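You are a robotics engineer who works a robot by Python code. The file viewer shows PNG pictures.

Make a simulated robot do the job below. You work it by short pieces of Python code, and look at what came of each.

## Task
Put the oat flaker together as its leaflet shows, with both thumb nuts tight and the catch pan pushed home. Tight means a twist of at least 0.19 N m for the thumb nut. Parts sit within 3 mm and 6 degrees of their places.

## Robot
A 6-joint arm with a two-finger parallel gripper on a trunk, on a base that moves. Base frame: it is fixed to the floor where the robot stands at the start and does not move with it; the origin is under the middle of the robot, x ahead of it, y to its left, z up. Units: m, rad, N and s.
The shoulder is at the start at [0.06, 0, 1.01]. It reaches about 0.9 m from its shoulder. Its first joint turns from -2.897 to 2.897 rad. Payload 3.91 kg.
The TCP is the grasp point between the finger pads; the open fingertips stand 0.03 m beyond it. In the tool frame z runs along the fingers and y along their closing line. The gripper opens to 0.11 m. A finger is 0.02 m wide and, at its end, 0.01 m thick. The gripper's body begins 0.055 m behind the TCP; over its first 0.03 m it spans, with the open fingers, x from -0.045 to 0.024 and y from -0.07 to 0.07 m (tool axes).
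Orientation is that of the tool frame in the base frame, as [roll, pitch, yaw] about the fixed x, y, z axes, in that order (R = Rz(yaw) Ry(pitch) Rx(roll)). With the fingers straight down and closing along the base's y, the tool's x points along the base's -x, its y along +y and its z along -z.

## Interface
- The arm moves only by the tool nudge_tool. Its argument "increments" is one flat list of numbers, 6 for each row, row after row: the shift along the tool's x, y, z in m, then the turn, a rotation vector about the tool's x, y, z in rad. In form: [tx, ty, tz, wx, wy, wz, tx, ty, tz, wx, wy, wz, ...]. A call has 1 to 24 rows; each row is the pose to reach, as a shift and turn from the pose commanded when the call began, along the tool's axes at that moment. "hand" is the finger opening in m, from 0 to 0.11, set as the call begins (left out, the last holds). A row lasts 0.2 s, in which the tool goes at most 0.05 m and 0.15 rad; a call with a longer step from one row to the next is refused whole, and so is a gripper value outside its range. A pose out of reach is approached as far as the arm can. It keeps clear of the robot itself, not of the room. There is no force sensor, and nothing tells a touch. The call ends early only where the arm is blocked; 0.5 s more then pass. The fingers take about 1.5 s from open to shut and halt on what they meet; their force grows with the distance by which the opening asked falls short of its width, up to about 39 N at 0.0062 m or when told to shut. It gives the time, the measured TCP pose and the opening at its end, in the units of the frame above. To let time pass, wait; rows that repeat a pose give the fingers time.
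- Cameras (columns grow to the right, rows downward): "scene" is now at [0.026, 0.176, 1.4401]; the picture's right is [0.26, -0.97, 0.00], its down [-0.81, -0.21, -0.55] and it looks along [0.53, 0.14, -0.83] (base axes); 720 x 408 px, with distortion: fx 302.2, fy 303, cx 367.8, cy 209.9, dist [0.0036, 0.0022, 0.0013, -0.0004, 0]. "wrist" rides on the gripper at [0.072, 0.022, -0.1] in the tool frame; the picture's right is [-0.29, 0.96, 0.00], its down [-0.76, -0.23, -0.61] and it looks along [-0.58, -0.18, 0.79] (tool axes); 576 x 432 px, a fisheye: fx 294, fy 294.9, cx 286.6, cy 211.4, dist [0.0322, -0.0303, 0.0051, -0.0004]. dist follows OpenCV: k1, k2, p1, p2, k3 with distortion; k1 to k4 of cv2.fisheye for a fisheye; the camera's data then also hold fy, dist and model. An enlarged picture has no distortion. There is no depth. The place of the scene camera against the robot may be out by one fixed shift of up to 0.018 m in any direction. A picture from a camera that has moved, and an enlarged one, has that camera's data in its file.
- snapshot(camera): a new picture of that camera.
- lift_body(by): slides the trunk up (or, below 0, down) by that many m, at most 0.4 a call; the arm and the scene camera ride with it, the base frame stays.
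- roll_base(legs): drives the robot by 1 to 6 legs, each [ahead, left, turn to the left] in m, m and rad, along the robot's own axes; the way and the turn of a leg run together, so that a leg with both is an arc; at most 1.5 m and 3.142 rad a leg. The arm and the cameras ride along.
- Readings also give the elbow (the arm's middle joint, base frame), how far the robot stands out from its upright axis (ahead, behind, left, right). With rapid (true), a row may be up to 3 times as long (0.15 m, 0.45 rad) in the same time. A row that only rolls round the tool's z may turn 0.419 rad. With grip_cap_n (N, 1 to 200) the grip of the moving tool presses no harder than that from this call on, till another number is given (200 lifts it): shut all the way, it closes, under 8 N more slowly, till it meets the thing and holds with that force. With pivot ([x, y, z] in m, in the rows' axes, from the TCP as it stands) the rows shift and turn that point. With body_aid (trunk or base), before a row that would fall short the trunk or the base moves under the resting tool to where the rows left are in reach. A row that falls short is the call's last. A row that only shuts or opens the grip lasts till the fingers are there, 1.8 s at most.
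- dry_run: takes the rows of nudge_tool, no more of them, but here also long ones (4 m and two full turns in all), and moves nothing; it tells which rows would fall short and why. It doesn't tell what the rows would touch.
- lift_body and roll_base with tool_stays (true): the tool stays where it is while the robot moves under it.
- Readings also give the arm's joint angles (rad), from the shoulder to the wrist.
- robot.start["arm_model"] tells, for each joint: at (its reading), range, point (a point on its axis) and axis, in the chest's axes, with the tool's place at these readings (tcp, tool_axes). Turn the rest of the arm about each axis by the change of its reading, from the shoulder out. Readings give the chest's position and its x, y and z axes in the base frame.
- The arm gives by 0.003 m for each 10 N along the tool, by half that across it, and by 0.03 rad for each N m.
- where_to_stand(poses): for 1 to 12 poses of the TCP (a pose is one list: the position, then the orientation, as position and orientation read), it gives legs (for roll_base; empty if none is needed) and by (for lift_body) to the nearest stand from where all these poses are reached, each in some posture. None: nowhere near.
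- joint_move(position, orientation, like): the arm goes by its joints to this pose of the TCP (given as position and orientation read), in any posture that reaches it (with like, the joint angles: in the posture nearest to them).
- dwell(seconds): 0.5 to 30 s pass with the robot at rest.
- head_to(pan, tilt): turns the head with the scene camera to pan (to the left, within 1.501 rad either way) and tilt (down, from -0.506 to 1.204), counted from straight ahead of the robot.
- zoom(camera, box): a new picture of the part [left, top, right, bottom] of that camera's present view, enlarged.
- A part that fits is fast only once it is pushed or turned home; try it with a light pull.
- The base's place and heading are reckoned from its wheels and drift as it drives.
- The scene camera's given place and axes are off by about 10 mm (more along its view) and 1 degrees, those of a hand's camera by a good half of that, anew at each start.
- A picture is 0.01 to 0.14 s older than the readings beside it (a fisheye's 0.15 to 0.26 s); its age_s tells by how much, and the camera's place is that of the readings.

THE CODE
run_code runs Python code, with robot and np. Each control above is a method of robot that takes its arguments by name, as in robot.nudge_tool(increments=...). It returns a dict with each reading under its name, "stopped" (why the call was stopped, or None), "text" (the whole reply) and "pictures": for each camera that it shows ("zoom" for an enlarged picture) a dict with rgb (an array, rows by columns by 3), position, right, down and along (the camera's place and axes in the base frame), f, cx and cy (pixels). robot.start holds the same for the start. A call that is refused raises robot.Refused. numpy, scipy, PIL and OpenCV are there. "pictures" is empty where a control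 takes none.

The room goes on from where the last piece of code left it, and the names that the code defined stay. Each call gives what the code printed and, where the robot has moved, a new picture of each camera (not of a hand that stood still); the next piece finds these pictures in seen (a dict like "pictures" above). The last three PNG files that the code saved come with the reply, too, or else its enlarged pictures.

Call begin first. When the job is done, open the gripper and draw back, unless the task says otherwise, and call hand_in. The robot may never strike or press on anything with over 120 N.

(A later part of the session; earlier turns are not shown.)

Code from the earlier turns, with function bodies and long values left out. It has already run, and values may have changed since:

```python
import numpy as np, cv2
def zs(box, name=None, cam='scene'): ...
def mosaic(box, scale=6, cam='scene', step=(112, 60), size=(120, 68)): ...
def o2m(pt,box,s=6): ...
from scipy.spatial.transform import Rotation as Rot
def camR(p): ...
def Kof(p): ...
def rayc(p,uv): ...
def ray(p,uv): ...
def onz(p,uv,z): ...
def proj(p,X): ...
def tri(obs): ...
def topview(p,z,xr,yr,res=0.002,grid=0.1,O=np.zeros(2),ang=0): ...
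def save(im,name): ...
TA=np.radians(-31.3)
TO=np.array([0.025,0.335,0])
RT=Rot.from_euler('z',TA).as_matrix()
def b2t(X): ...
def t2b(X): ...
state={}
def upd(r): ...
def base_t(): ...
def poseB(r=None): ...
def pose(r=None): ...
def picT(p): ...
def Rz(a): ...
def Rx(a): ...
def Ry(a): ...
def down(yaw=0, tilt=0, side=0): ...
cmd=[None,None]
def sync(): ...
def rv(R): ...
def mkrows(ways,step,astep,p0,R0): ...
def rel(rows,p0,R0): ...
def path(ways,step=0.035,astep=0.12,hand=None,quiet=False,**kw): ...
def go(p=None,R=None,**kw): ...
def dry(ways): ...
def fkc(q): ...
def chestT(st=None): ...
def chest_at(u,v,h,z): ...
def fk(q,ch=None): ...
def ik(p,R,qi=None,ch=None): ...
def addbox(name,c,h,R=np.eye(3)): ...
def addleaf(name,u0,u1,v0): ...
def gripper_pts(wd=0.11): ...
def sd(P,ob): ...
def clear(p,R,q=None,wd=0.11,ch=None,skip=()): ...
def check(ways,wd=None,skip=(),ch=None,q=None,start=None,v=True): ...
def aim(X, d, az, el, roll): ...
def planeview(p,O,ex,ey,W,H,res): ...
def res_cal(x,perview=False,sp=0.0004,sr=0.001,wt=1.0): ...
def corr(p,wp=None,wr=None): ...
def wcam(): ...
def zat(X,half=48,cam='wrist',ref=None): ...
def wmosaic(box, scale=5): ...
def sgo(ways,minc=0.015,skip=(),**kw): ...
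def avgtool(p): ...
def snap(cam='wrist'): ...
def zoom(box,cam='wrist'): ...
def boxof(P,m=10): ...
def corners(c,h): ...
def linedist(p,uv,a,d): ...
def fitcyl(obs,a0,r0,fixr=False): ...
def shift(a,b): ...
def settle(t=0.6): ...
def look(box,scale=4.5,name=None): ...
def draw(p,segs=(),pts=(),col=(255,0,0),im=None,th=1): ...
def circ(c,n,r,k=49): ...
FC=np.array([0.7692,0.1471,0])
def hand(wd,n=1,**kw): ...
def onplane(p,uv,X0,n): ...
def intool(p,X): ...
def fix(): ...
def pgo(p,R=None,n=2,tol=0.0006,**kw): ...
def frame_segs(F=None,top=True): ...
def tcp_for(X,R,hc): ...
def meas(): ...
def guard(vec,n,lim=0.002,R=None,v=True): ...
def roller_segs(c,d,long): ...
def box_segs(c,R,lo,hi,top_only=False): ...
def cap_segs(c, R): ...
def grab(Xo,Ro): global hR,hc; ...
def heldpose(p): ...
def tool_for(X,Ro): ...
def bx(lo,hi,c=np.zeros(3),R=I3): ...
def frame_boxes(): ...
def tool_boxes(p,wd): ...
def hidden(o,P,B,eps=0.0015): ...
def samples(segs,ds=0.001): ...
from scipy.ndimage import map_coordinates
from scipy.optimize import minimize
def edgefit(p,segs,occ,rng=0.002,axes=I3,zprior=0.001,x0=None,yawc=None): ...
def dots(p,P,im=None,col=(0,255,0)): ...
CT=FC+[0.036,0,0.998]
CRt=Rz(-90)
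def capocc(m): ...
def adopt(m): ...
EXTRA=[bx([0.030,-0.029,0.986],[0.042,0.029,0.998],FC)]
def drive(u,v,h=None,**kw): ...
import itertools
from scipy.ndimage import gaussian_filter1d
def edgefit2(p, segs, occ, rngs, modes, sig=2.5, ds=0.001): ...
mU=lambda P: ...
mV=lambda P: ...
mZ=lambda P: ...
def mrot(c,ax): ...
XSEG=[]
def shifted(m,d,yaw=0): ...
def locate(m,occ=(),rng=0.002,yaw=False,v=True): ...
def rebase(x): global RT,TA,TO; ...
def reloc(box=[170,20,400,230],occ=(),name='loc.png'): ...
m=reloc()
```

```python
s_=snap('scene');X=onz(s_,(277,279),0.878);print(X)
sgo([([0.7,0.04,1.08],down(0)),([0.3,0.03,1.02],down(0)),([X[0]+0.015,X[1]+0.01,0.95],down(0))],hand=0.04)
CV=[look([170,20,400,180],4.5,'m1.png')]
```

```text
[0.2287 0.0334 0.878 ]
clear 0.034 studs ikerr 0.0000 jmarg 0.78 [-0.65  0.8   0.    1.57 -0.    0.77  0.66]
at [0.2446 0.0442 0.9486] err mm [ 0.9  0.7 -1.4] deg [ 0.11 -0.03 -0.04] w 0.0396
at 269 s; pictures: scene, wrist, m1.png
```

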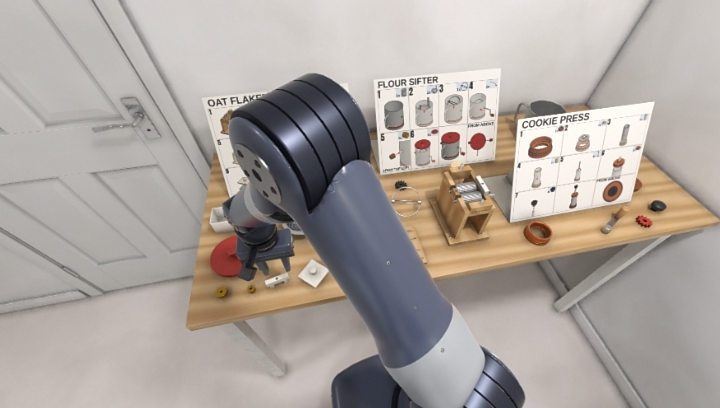

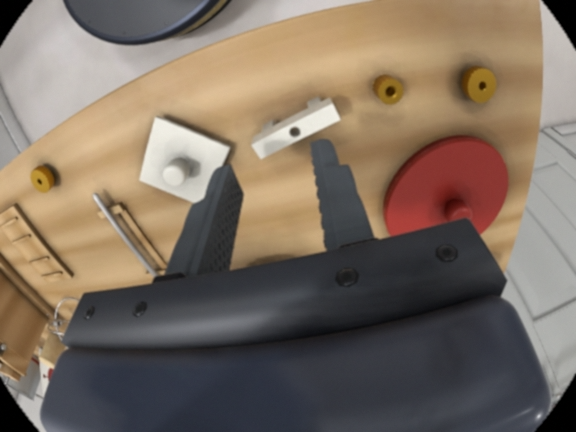

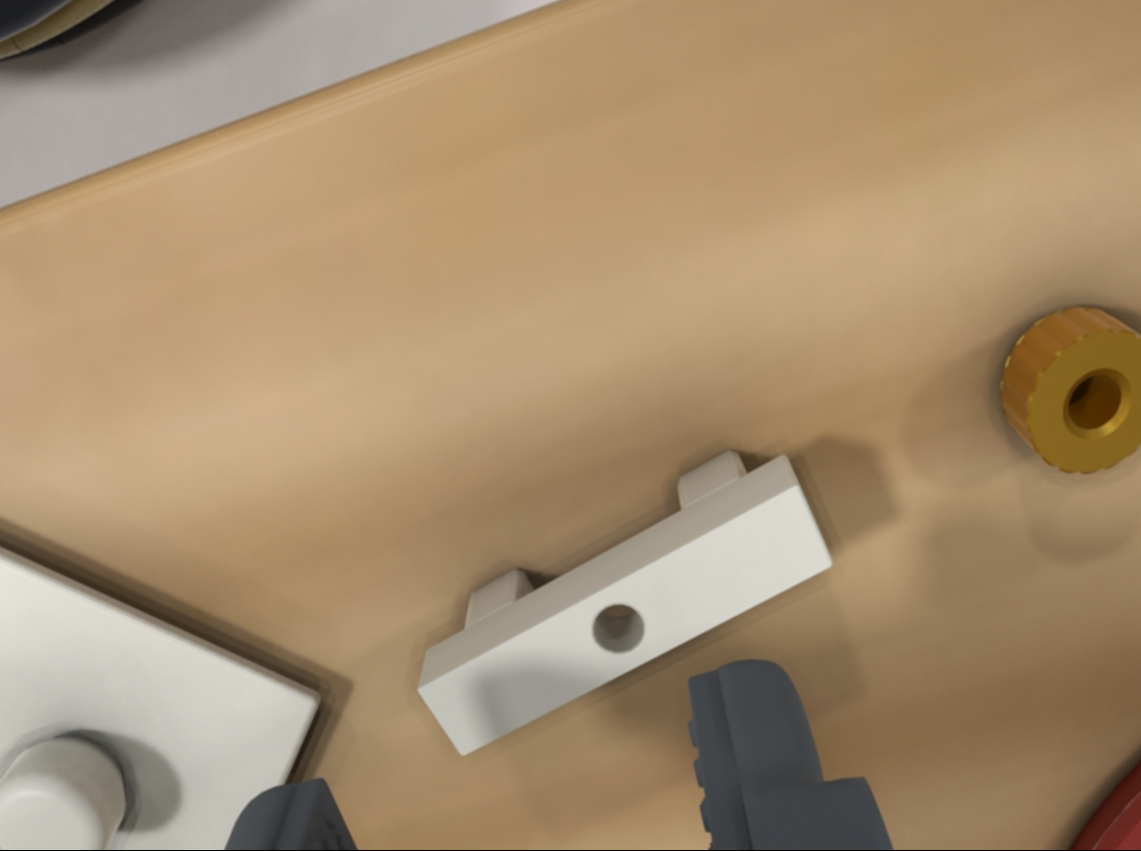

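```python
m=CV[0]
c4=[onz(m,uv,0.878) for uv in [(418,690),(798,486),(833,565),(463,756)]];print(c4,onz(m,(619,628),0.878))
d=c4[0]-c4[1]+c4[3]-c4[2];ang=np.degrees(np.arctan2(d[1],d[0]));print(ang,np.linalg.norm(d)/2)
CAP=np.mean(c4,0);CR=Rz(ang)
def pgo(p,R=None,n=2,tol=0.0007,**kw):
    p=np.array(p,float);R=cmd[1] if R is None else R
    go(p,R,quiet=True,**kw)
    for i in range(n+1):
        fix(); e=cmd[0]-p; er=rv(cmd[1]@R.T)
        big=np.abs(er).max()>0.007
        if (np.abs(e).max()<tol and not big) or i==n: break
        go(p,R if big else None,quiet=True)
    print('pgo err mm',np.round(e*1000,1),'deg',np.round(np.degrees(er),2),'iters',i)
sgo((CAP+[0,0,0.06],down(ang-90)),hand=0.026)
pgo(CAP+[0,0,0.021],down(ang-90),step=0.015)
m=look([200,90,360,250],5);save(draw(m,cap_segs(CAP,CR)),'m1.png')
```

```text
[array([0.262 , 0.0447, 0.878 ]), array([0.2059, 0.0323, 0.878 ]), array([0.2033, 0.0436, 0.878 ]), array([0.2594, 0.0561, 0.878 ])] [0.2326 0.044  0.878 ]
12.505703933370397 0.057436119847250215
clear 0.058 table ikerr 0.0000 jmarg 0.98 [-0.67  0.83  0.    1.55  0.    0.76  2.03]
at [0.2326 0.044  0.9397] err mm [-0.1 -0.2  1.7] deg [-0.09 -0.26  0.21] w 0.0259
pgo err mm [-0.3  0.5  0.3] deg [-0.03 -0.2   0.23] iters 1
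at 276 s; pictures: scene, wrist, m1.png
```

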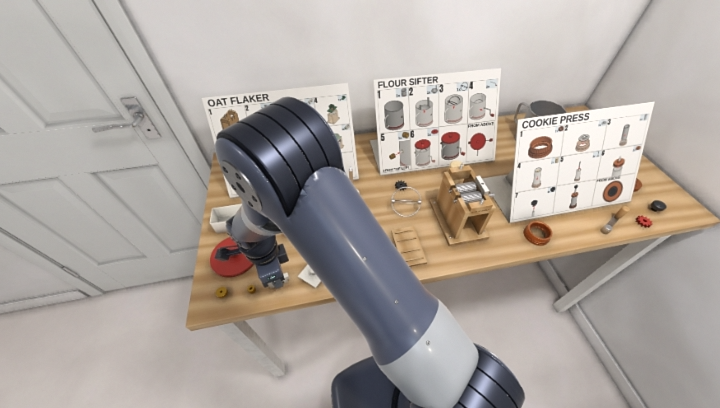

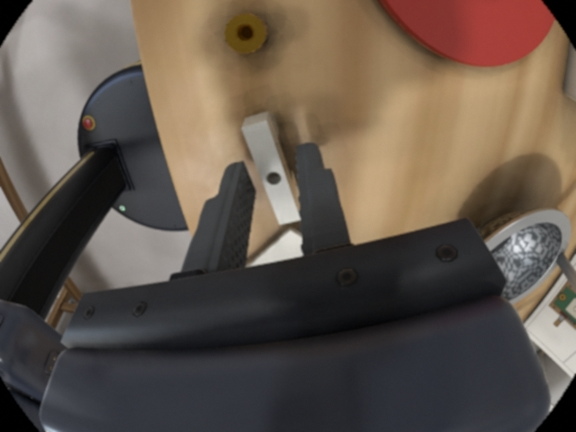

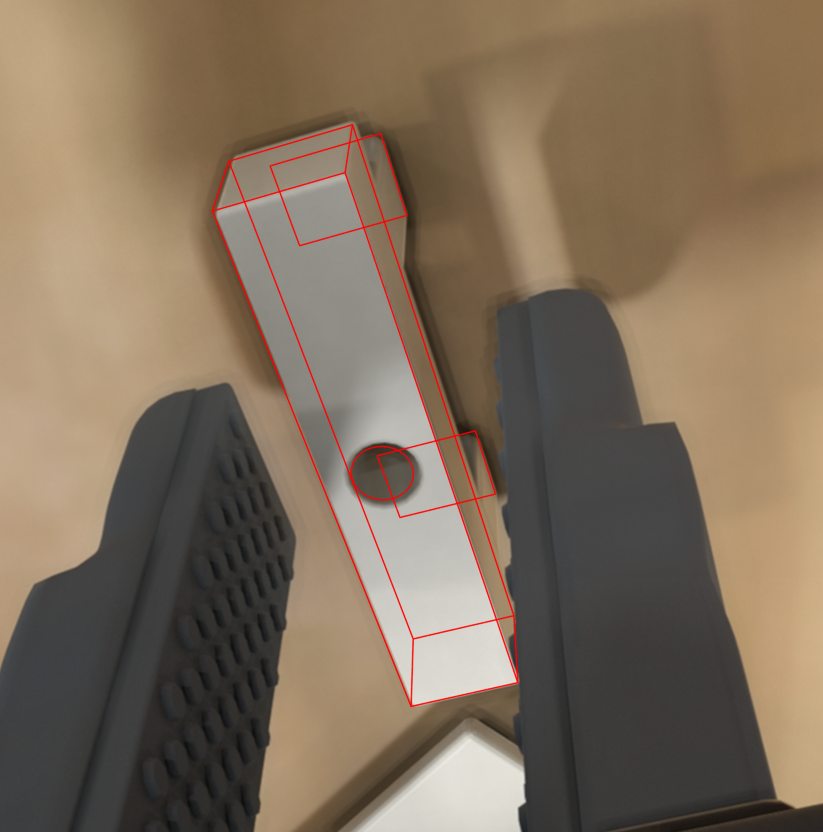

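```python
pt,Rt=m['tool'];hc=(CAP-pt)@Rt;hc[1]=0;hR=np.round(Rt.T@CR);print(hc,hR)
hand(0.0)
go(cmd[0]+[0,0,0.05],step=0.015)
CT2=FC+[-0.036,0,0.998];CRt=Rz(90)
p_,R_=tool_for(CT2+[0,0,0.036],CRt);print(R_)
sgo([([0.26,0.04,1.06],down(-70)),([0.66,0.1,1.08],down(0)),(p_+[0,0,0.02],R_)])
pgo(p_,R_,step=0.015)
m=look([170,30,400,250],4.5);m=locate(m,capocc(m))
save(dots(m,m['P'],draw(m,cap_segs(*heldpose(m)))),'m1.png');print(heldpose(m)[0]-CT2,np.degrees(rv(heldpose(m)[1]@CRt.T)))
```

```text
[-0.0001  0.      0.0213] [[-1. -0. -0.]
 [-0.  1. -0.]
 [ 0. -0. -1.]]
width 0.0109
at [0.2323 0.0456 0.9495] err mm [-0.1  0.9  0.2] deg [-0.04 -0.16 -0.02] w 0.0109
[[-0. -1.  0.]
 [-1.  0.  0.]
 [ 0.  0. -1.]]
clear 0.033 studs ikerr 0.0000 jmarg 0.84 [ 0.44  0.7   0.    1.27  0.    1.17 -0.44]
at [0.7358 0.1473 1.0734] err mm [ 2.6  0.2 -1.9] deg [-0.17  0.21 -0.04] w 0.0109
pgo err mm [-0.2  0.1  0.3] deg [ 0.07  0.16 -0.02] iters 1
frame seen off by [ 0.72 -0.19] score 2.07/1.11 n=462
[-0.001   0.0003  0.0363] [ 0.0751  0.1595 -0.0234]
at 286 s; pictures: scene, wrist, m1.png
```

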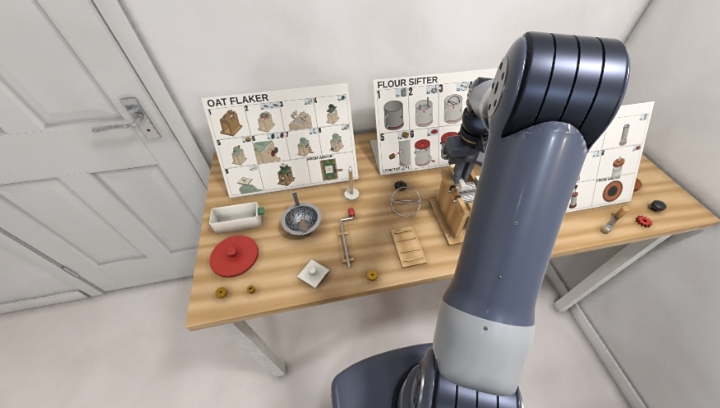

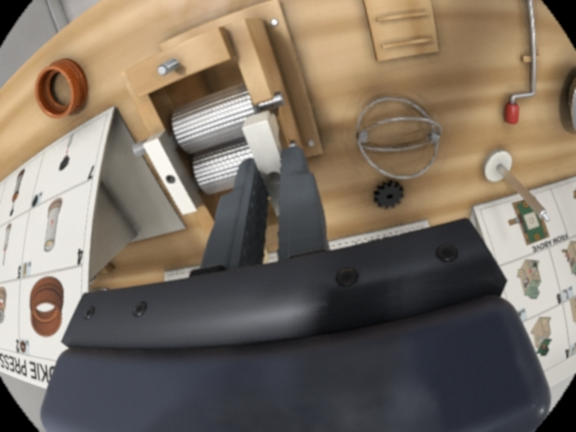

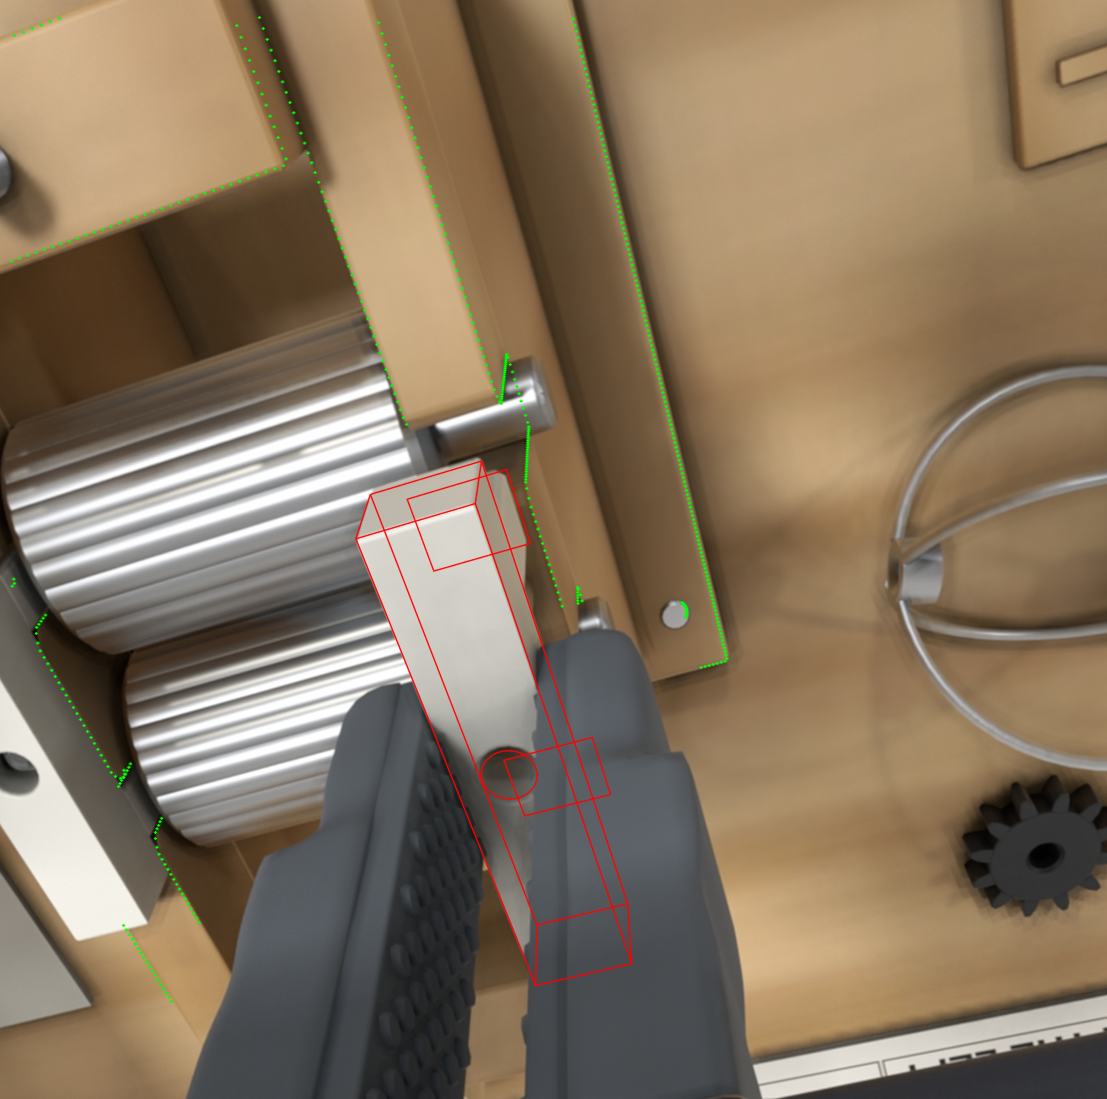

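```python
def servo(target,occf,box=[170,30,400,250],n=3,tol=0.0005,pt_fn=None,step=0.01):
    # position-only visual servo of the held part's origin onto target
    for i in range(n):
        m=look(box,4.5);m=locate(m,occf(m),v=False);X=heldpose(m)[0] if pt_fn is None else pt_fn(m)
        e=X-target;print('servo err',np.round(e*1000,2),'fit',np.round(m['x']*1000,2))
        adopt(m)
        if np.abs(e).max()<tol or i==n-1: break
        go(cmd[0]-e,quiet=True,step=step)
    return m
m=servo(CT2+[0,0,0.018],capocc,n=4)
guard([0,0,-0.0205],8,lim=0.003)
m=look([170,30,400,250],4.5);m=locate(m,capocc(m));print(heldpose(m)[0]-CT2)
save(dots(m,m['P'],draw(m,cap_segs(*heldpose(m)))),'m1.png')
```

```text
servo err [-1.03  0.31 18.27] fit [ 0.73 -0.19]
servo err [-0.21 -0.2  -2.06] fit [1.28 0.41]
servo err [-0.2  -0.25  0.01] fit [-0.26  0.21]
1 [0.7333 0.1473 1.0359] err [0.3 0.6 1.1] [ 0.04 -0.03  0.06] 0.0109
2 [0.733  0.1478 1.0323] err [-0.   1.1  0.1] [0.04 0.   0.09] 0.0109
3 [0.7332 0.1471 1.0309] err [0.1 0.4 1.2] [ 0.04 -0.01  0.05] 0.0109
4 [0.7328 0.1476 1.0293] err [-0.2  0.8  2.2] [0.08 0.01 0.08] 0.0109
5 [0.7336 0.147  1.0261] err [0.5 0.3 1.6] [ 0.13 -0.02  0.06] 0.0109
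6 [0.7333 0.1471 1.0238] err [0.2 0.4 1.8] [0.12 0.02 0.09] 0.0109
7 [0.733 0.147 1.021] err [-0.1  0.3  1.6] [ 0.09 -0.01  0.11] 0.0109
8 [0.7334 0.1477 1.02  ] err [0.3 1.  3.2] [ 0.14 -0.    0.03] 0.0109
contact
frame seen off by [0.42 1.22] score 2.06/1.07 n=326
[-0.0003 -0.0004  0.0007]
at 298 s; pictures: scene, wrist, m1.png
```

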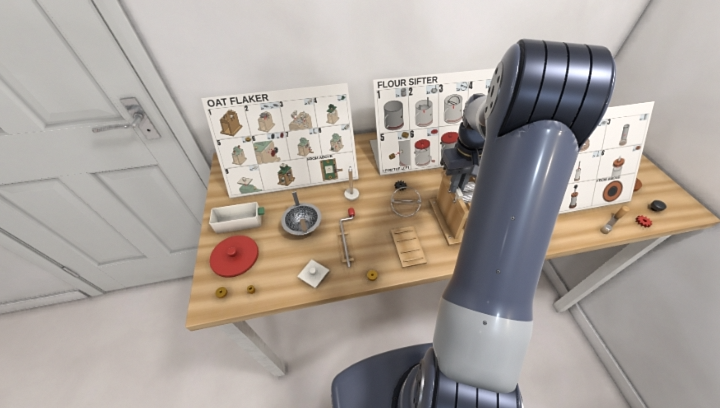

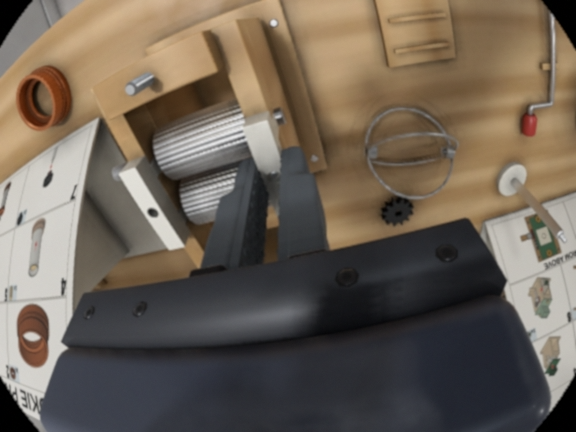

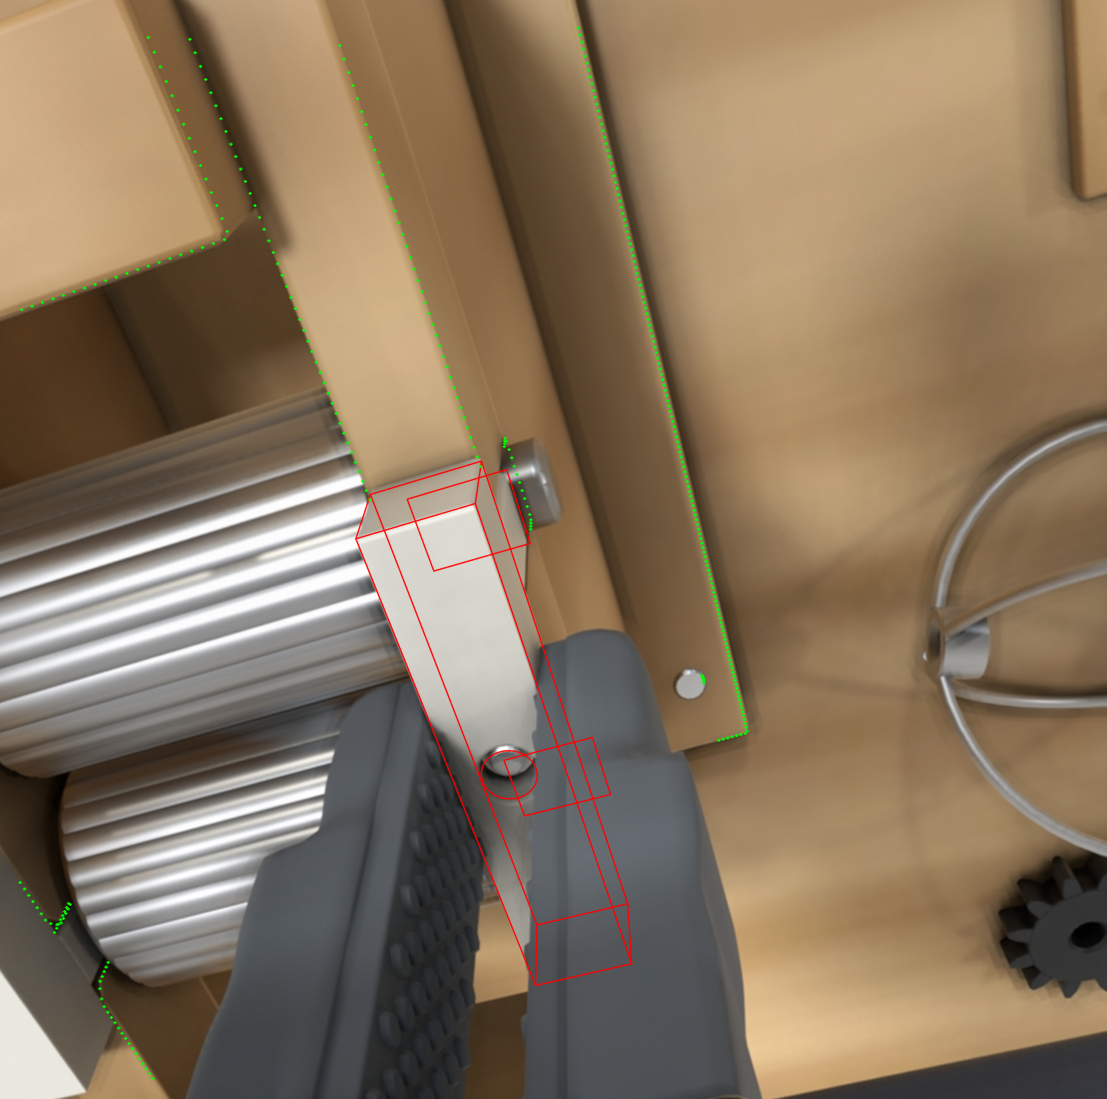

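```python
hand(0.022)
go(cmd[0]+[0,0,0.05],step=0.015)
go([0.77,0.115,1.08],down(0),hand=0.11)
EXTRA=[bx([0.030,-0.029,0.986],[0.042,0.029,0.998],FC),bx([-0.042,-0.029,0.986],[-0.030,0.029,0.998],FC)]
m=look([170,20,400,230],4.5);m=locate(m)
save(dots(m,m['P'],draw(m,cap_segs(CT,CRt)+cap_segs(CT2,CRt))),'m1.png')
sgo(([0.65,0.02,1.25],down(0)))
drive(1.18,-0.33)
upd(robot.head_to(pan=-0.4,tilt=1.0));print(state['stands out'])
```

```text
width 0.0219
at [0.7319 0.1471 1.0674] err mm [-1.2  0.4  0.6] deg [ 0.11 -0.06  0.08] w 0.0219
at [0.7708 0.1178 1.0811] err mm [0.8 2.8 1.1] deg [ 0.06  0.03 -0.04] w 0.1097
frame seen off by [0.81 1.04] score 2.05/1.04 n=1313
clear 0.066 studs ikerr 0.0000 jmarg 0.50 [ 0.38  0.15  0.    1.48 -0.    1.51 -0.38]
at [0.6523 0.0189 1.2507] err mm [ 2.3 -1.1  0.7] deg [ 0.06  0.03 -0.04] w 0.1097
base [ 1.1757 -0.3317  1.5605] tool [1.3145 0.0584 1.252 ]
[0.442, 0.296, 0.296, 0.296]
at 310 s; pictures: scene, wrist, m1.png
```

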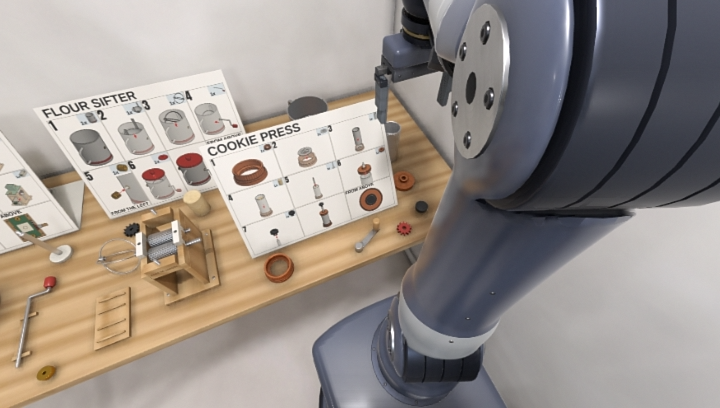

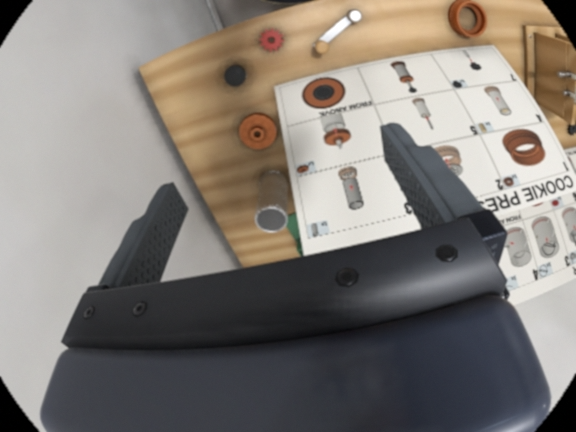

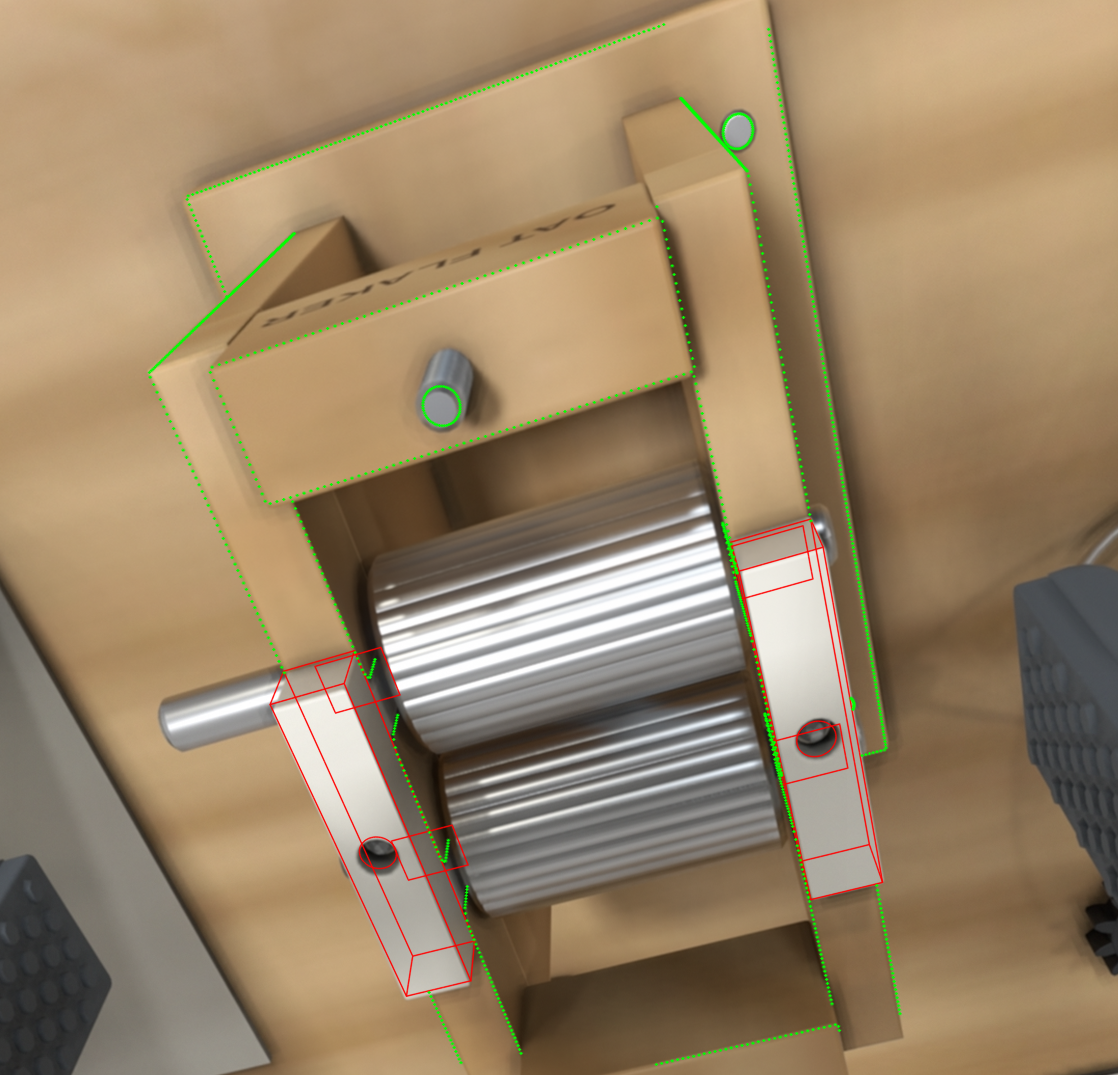

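```python
sgo(([1.33,0.30,1.22],down(0,-10)))
HV=[look([130,20,420,240],4,'m1.png')]
sgo(([1.42,0.30,1.2],down(30,-10)))
HV.append(look([130,20,420,240],4,'m2.png'))
```

```text
clear 0.092 cookie ikerr 0.0000 jmarg 0.51 [ 0.27  0.73  0.    0.78  0.05  1.46 -0.28]
at [1.3297 0.2989 1.2198] err mm [-0.3 -1.1 -0.2] deg [0.03 0.03 0.19] w 0.1097
clear 0.074 cookie ikerr 0.0000 jmarg 0.42 [ 0.44  0.88  0.    0.57  0.14  1.58 -0.96]
at [1.4201 0.2979 1.2003] err mm [ 0.1 -2.1  0.3] deg [-0.02  0.09  0.23] w 0.1097
at 315 s; pictures: scene, wrist, m1.png, m2.png
```

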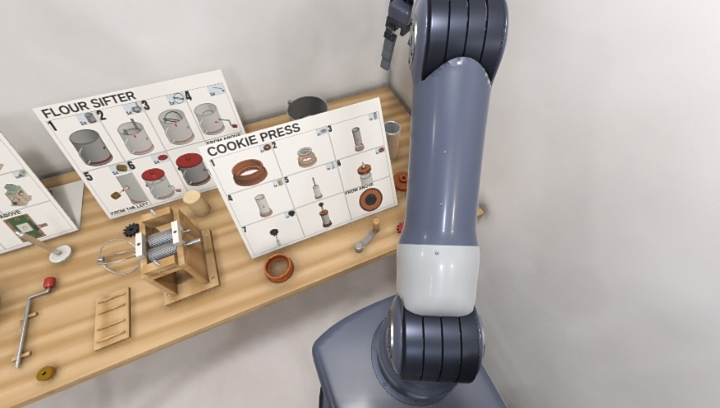

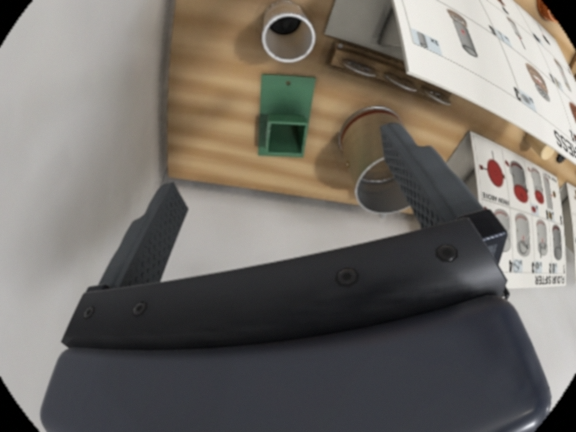

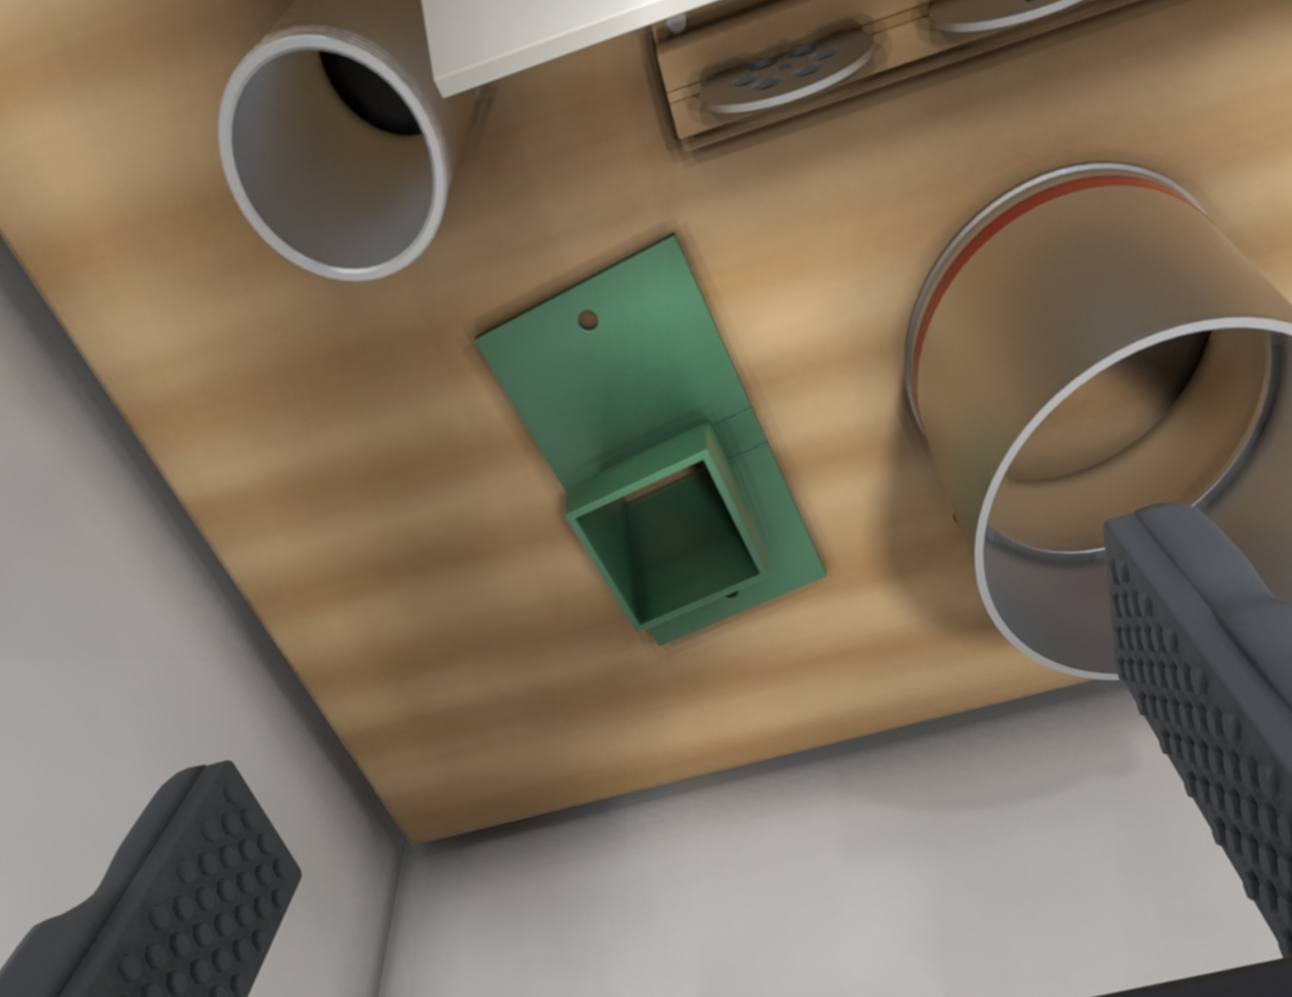

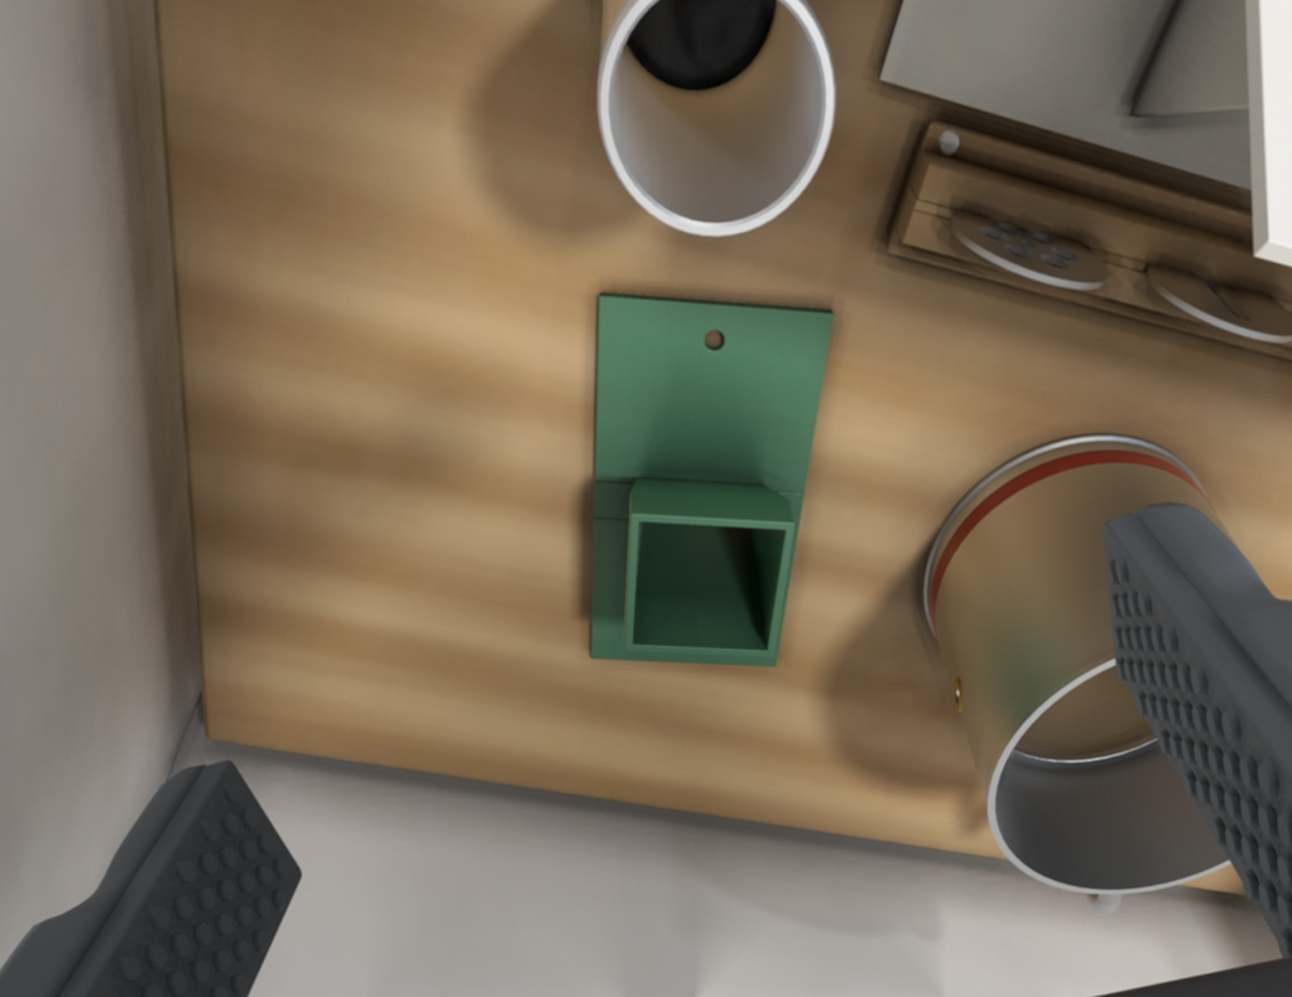

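```python
A,B=HV
o={'pl_fr':[(A,(475,340)),(B,(598,296))],'pl_fl':[(A,(676,237)),(B,(832,313))],'pl_rl':[(A,(826,576)),(B,(776,665))],'pl_rr':[(A,(660,645)),(B,(590,658))],'hole':[(A,(588,320)),(B,(714,340))],
'top_fr':[(A,(566,516)),(B,(632,514))],'top_fl':[(A,(706,450)),(B,(795,523))],'top_rl':[(A,(766,576)),(B,(774,654))],'top_rr':[(A,(638,630)),(B,(624,650))],
'leaf':[(A,(444,97)),(B,(1254,257))],'tube':[(A,(333,157)),(B,(717,100))],'tabcorner':[(A,(412,843)),(B,(208,738))],'rack':[(A,(681,140)),(B,(900,243))]}
HP={}
for k,v in o.items():
    HP[k],e=tri(v);print(k,HP[k],e)
for zc in (1.0,1.03):
    print([onz(A,uv,zc) for uv in [(977,560),(1230,319),(1100,678)]],[onz(B,uv,zc) for uv in [(990,810),(1110,890),(1110,665)]])
print([onz(A,uv,0.852) for uv in [(906,380),(1100,163)]],[onz(B,uv,0.852) for uv in [(923,600),(1100,436)]])
print([onz(A,uv,HP['tube'][2]) for uv in [(220,130),(447,190),(300,33),(360,281)]])
```

```text
pl_fr [1.4172 0.3733 0.8547] [array([-0.2, -0.7]), array([-0.2,  0.7])]
pl_fl [1.3346 0.361  0.8541] [array([-0.4, -1.9]), array([-0.5,  1.8])]
pl_rl [1.3117 0.5113 0.8582] [array([-0.2, -1.1]), array([-0.3,  1.1])]
pl_rr [1.3935 0.5273 0.8537] [array([0., 0.]), array([ 0., -0.])]
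hole [1.374  0.3782 0.8567] [array([-0.1, -0.6]), array([-0.2,  0.6])]
top_fr [1.3964 0.4189 0.9162] [array([-0.2, -1.1]), array([-0.3,  1.2])]
top_fl [1.3405 0.4089 0.9185] [array([-0.2, -1. ]), array([-0.3,  1. ])]
top_rl [1.3325 0.463  0.9202] [array([-0.2, -1.4]), array([-0.4,  1.4])]
top_rr [1.3879 0.4765 0.9139] [array([0.1, 0.8]), array([ 0.2, -0.8])]
leaf [1.3427 0.2495 1.1151] [array([-0.6, -2. ]), array([-0.9,  1.8])]
tube [1.404  0.2811 0.9686] [array([-0.3, -0.8]), array([-0.2,  0.8])]
tabcorner [1.5599 0.6089 0.8534] [array([0. , 0.2]), array([ 0.1, -0.2])]
rack [1.3234 0.3288 0.8698] [array([-0.2, -1.1]), array([-0.3,  1. ])]
[array([1.2646, 0.4264, 1.    ]), array([1.1931, 0.3748, 1.    ]), array([1.2303, 0.484 , 1.    ])] [array([1.2645, 0.4551, 1.    ]), array([1.2026, 0.4848, 1.    ]), array([1.2534, 0.3902, 1.    ])]
[array([1.2685, 0.4056, 1.03  ]), array([1.2039, 0.3591, 1.03  ]), array([1.2375, 0.4576, 1.03  ])] [array([1.2829, 0.4294, 1.03  ]), array([1.2274, 0.4561, 1.03  ]), array([1.2729, 0.3714, 1.03  ])]
[array([1.2634, 0.4386, 0.852 ]), array([1.1862, 0.3828, 0.852 ])] [array([1.2563, 0.4682, 0.852 ]), array([1.2156, 0.3823, 0.852 ])]
[array([1.4274, 0.268 , 0.9686]), array([1.38  , 0.2963, 0.9686]), array([1.3985, 0.256 , 0.9686]), array([1.4118, 0.3098, 0.9686])]
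at 315 s; pictures: none, as the robot has not moved
```

```python
addbox('can',[1.2,0.43,0.925],[0.063,0.063,0.078]);addbox('tube',[1.404,0.281,0.91],[0.03,0.03,0.06]);addbox('cookie',[1.13,0.1652,0.9714],[0.215,0.006,0.168],Rx(-30))
addbox('wallR',[1.67,0,1],[0.1,2,1]);addbox('wallB',[1,0.72,1],[2,0.1,1]);addbox('table',[0.78,0.29,0.83],[0.78,0.32,0.02])
sgo([([1.33,0.1,1.22],down(0,0)),([1.4,0.0,1.08],down(90,0)),([1.42,-0.08,1.03],down(90,-15))])
settle();w1=snap();s_=snap('scene')
print(chestT()[0])
for z_ in(0.9,0.97): print([onz(s_,uv,z_) for uv in [(313,345),(390,298)]])
save(cv2.resize(w1['rgb'],None,fx=2,fy=2,interpolation=cv2.INTER_CUBIC),'w1.png')
```

```text
clear 0.022 wallR ikerr 0.0000 jmarg 0.33 [ 0.99  0.44  0.    1.89  0.16  1.04 -2.67]
at [ 1.4215 -0.0833  1.0316] err mm [ 1.5 -3.3  1.6] deg [ 0.03 -0.05  0.19] w 0.1097
[ 1.1771 -0.3327  1.1399]
[array([ 0.9973, -0.1719,  0.9   ]), array([ 1.1832, -0.1486,  0.9   ])]
[array([ 1.0038, -0.1864,  0.97  ]), array([ 1.1702, -0.1656,  0.97  ])]
at 321 s; pictures: scene, wrist, w1.png
```

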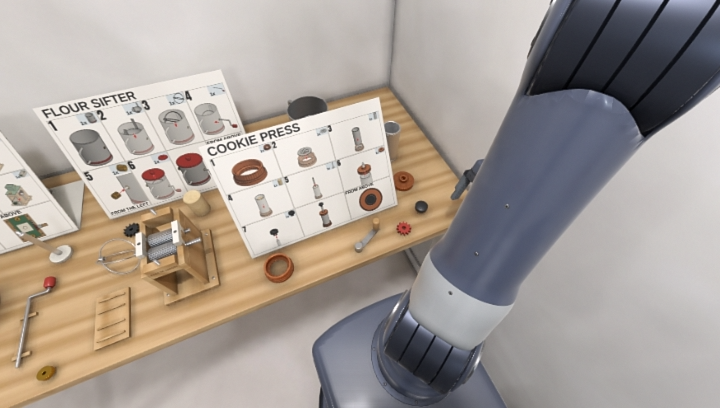

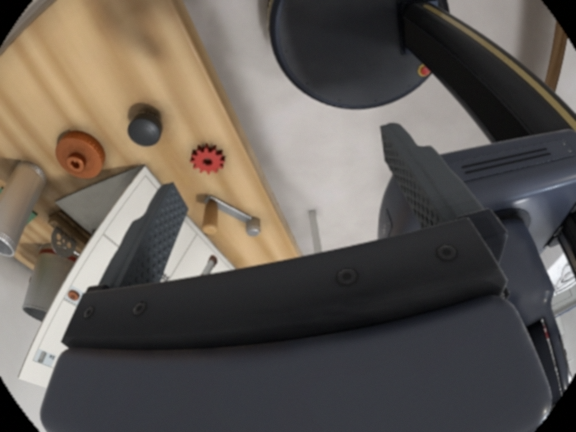

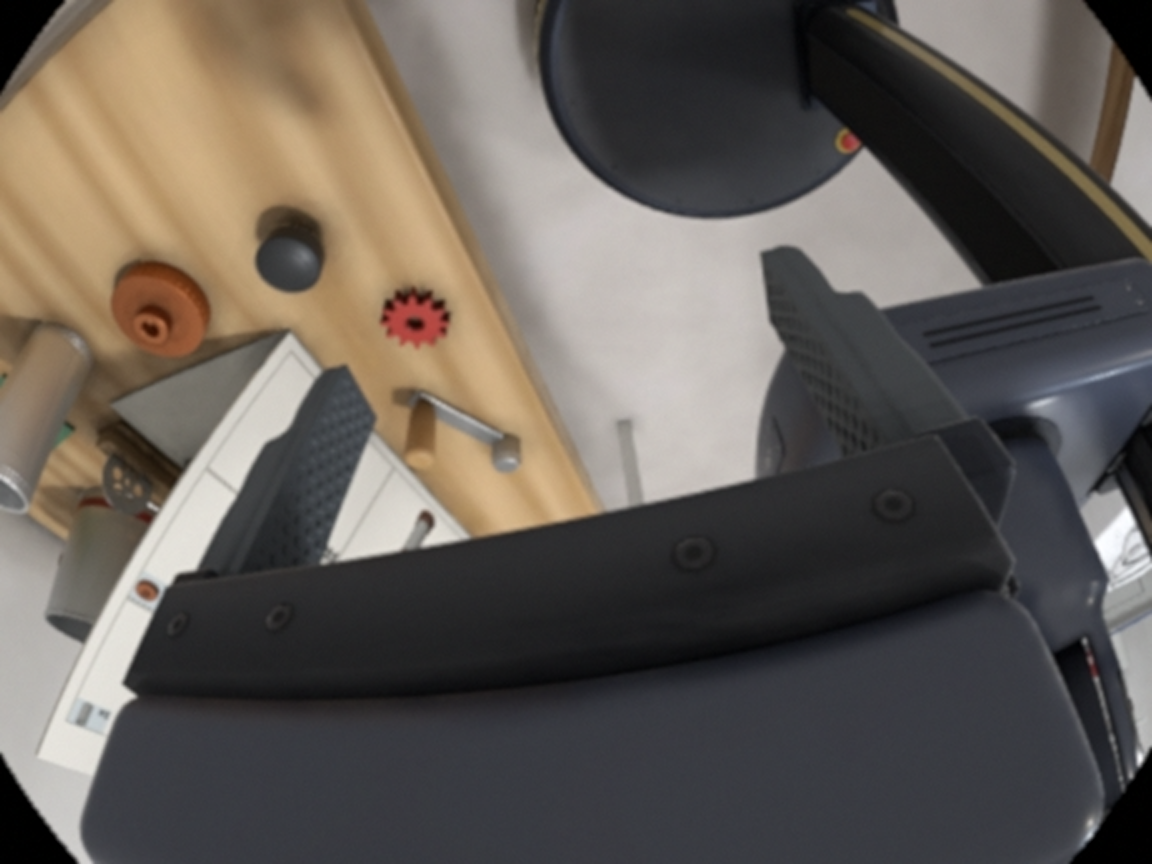

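```python
sgo([([1.38,0.0,1.12],down(60,0)),([1.3,0.1,1.24],down(0,0))],hand=0.085)
drive(1.2,-0.243)
HC=np.array([1.3643,0.443,0.917]);HR=down(8.5)
check([([1.35,0.3,1.22],HR),(HC+[0,0,0.25],HR),(HC+[0,0,0.1],HR)])
check([([1.35,0.3,1.22],HR),(HC+[0,0,0.25],HR),(HC+[0,0,0.015],HR)])
check([(HC+[0,0,0.015],HR)],start=(HC+[0,0,0.05],HR),skip=('table','can','tube'))
dry([([1.35,0.3,1.22],HR),(HC+[0,0,0.25],HR),(HC+[0,0,0.015],HR)])
```

```text
clear 0.037 wallR ikerr 0.0000 jmarg 0.51 [ 0.31  0.25  0.    1.4  -0.    1.5  -0.32]
at [1.3006 0.0992 1.241 ] err mm [ 0.6 -0.8  1. ] deg [-0.06  0.21  0.07] w 0.0846
base [ 1.1993 -0.2448  1.5625] tool [1.3262 0.1871 1.2395]
clear 0.047 can ikerr 0.0000 jmarg 0.21 [ 0.24  1.16  0.    0.59 -0.    1.39 -0.4 ]
clear 0.025 can ikerr 0.0000 jmarg 0.21 [ 0.24  1.27  0.    0.63 -0.    1.24 -0.4 ]
clear 0.039 cookie ikerr 0.0000 jmarg 0.59 [ 0.24  1.27  0.    0.63 -0.    1.24 -0.4 ]
every row is in reach
at 327 s; pictures: scene, wrist
```

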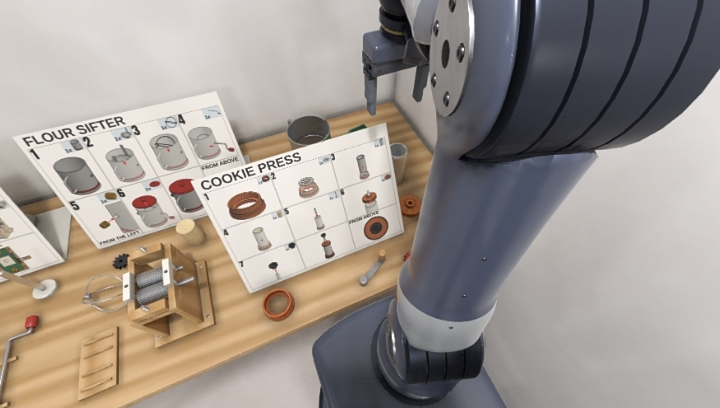

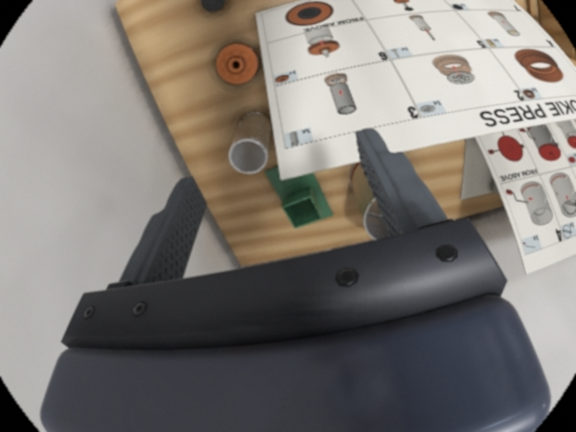

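```python
sgo([([1.35,0.3,1.22],HR),(HC+[0,0,0.25],HR),(HC+[0.02,-0.03,0.13],down(8.5,0,0))])
HV=[look([190,20,380,200],4.5,'m1.png')]
sgo((HC+[0.02,0,0.10],down(70,0)))
HV.append(look([170,20,400,200],4.5,'m2.png'))
```

```text
clear 0.069 cookie ikerr 0.0000 jmarg 0.21 [ 0.28  1.05  0.    0.72 -0.    1.37 -0.44]
at [1.3841 0.4141 1.0459] err mm [-0.2  1.1 -1.1] deg [ 0.13 -0.07 -0.06] w 0.0846
clear 0.069 can ikerr 0.0000 jmarg 0.52 [ 0.27  1.18  0.    0.55 -0.    1.41 -1.5 ]
at [1.3848 0.4426 1.0179] err mm [ 0.5 -0.4  0.9] deg [-0.05 -0.04  0.15] w 0.0846
at 334 s; pictures: scene, wrist, m1.png, m2.png
```

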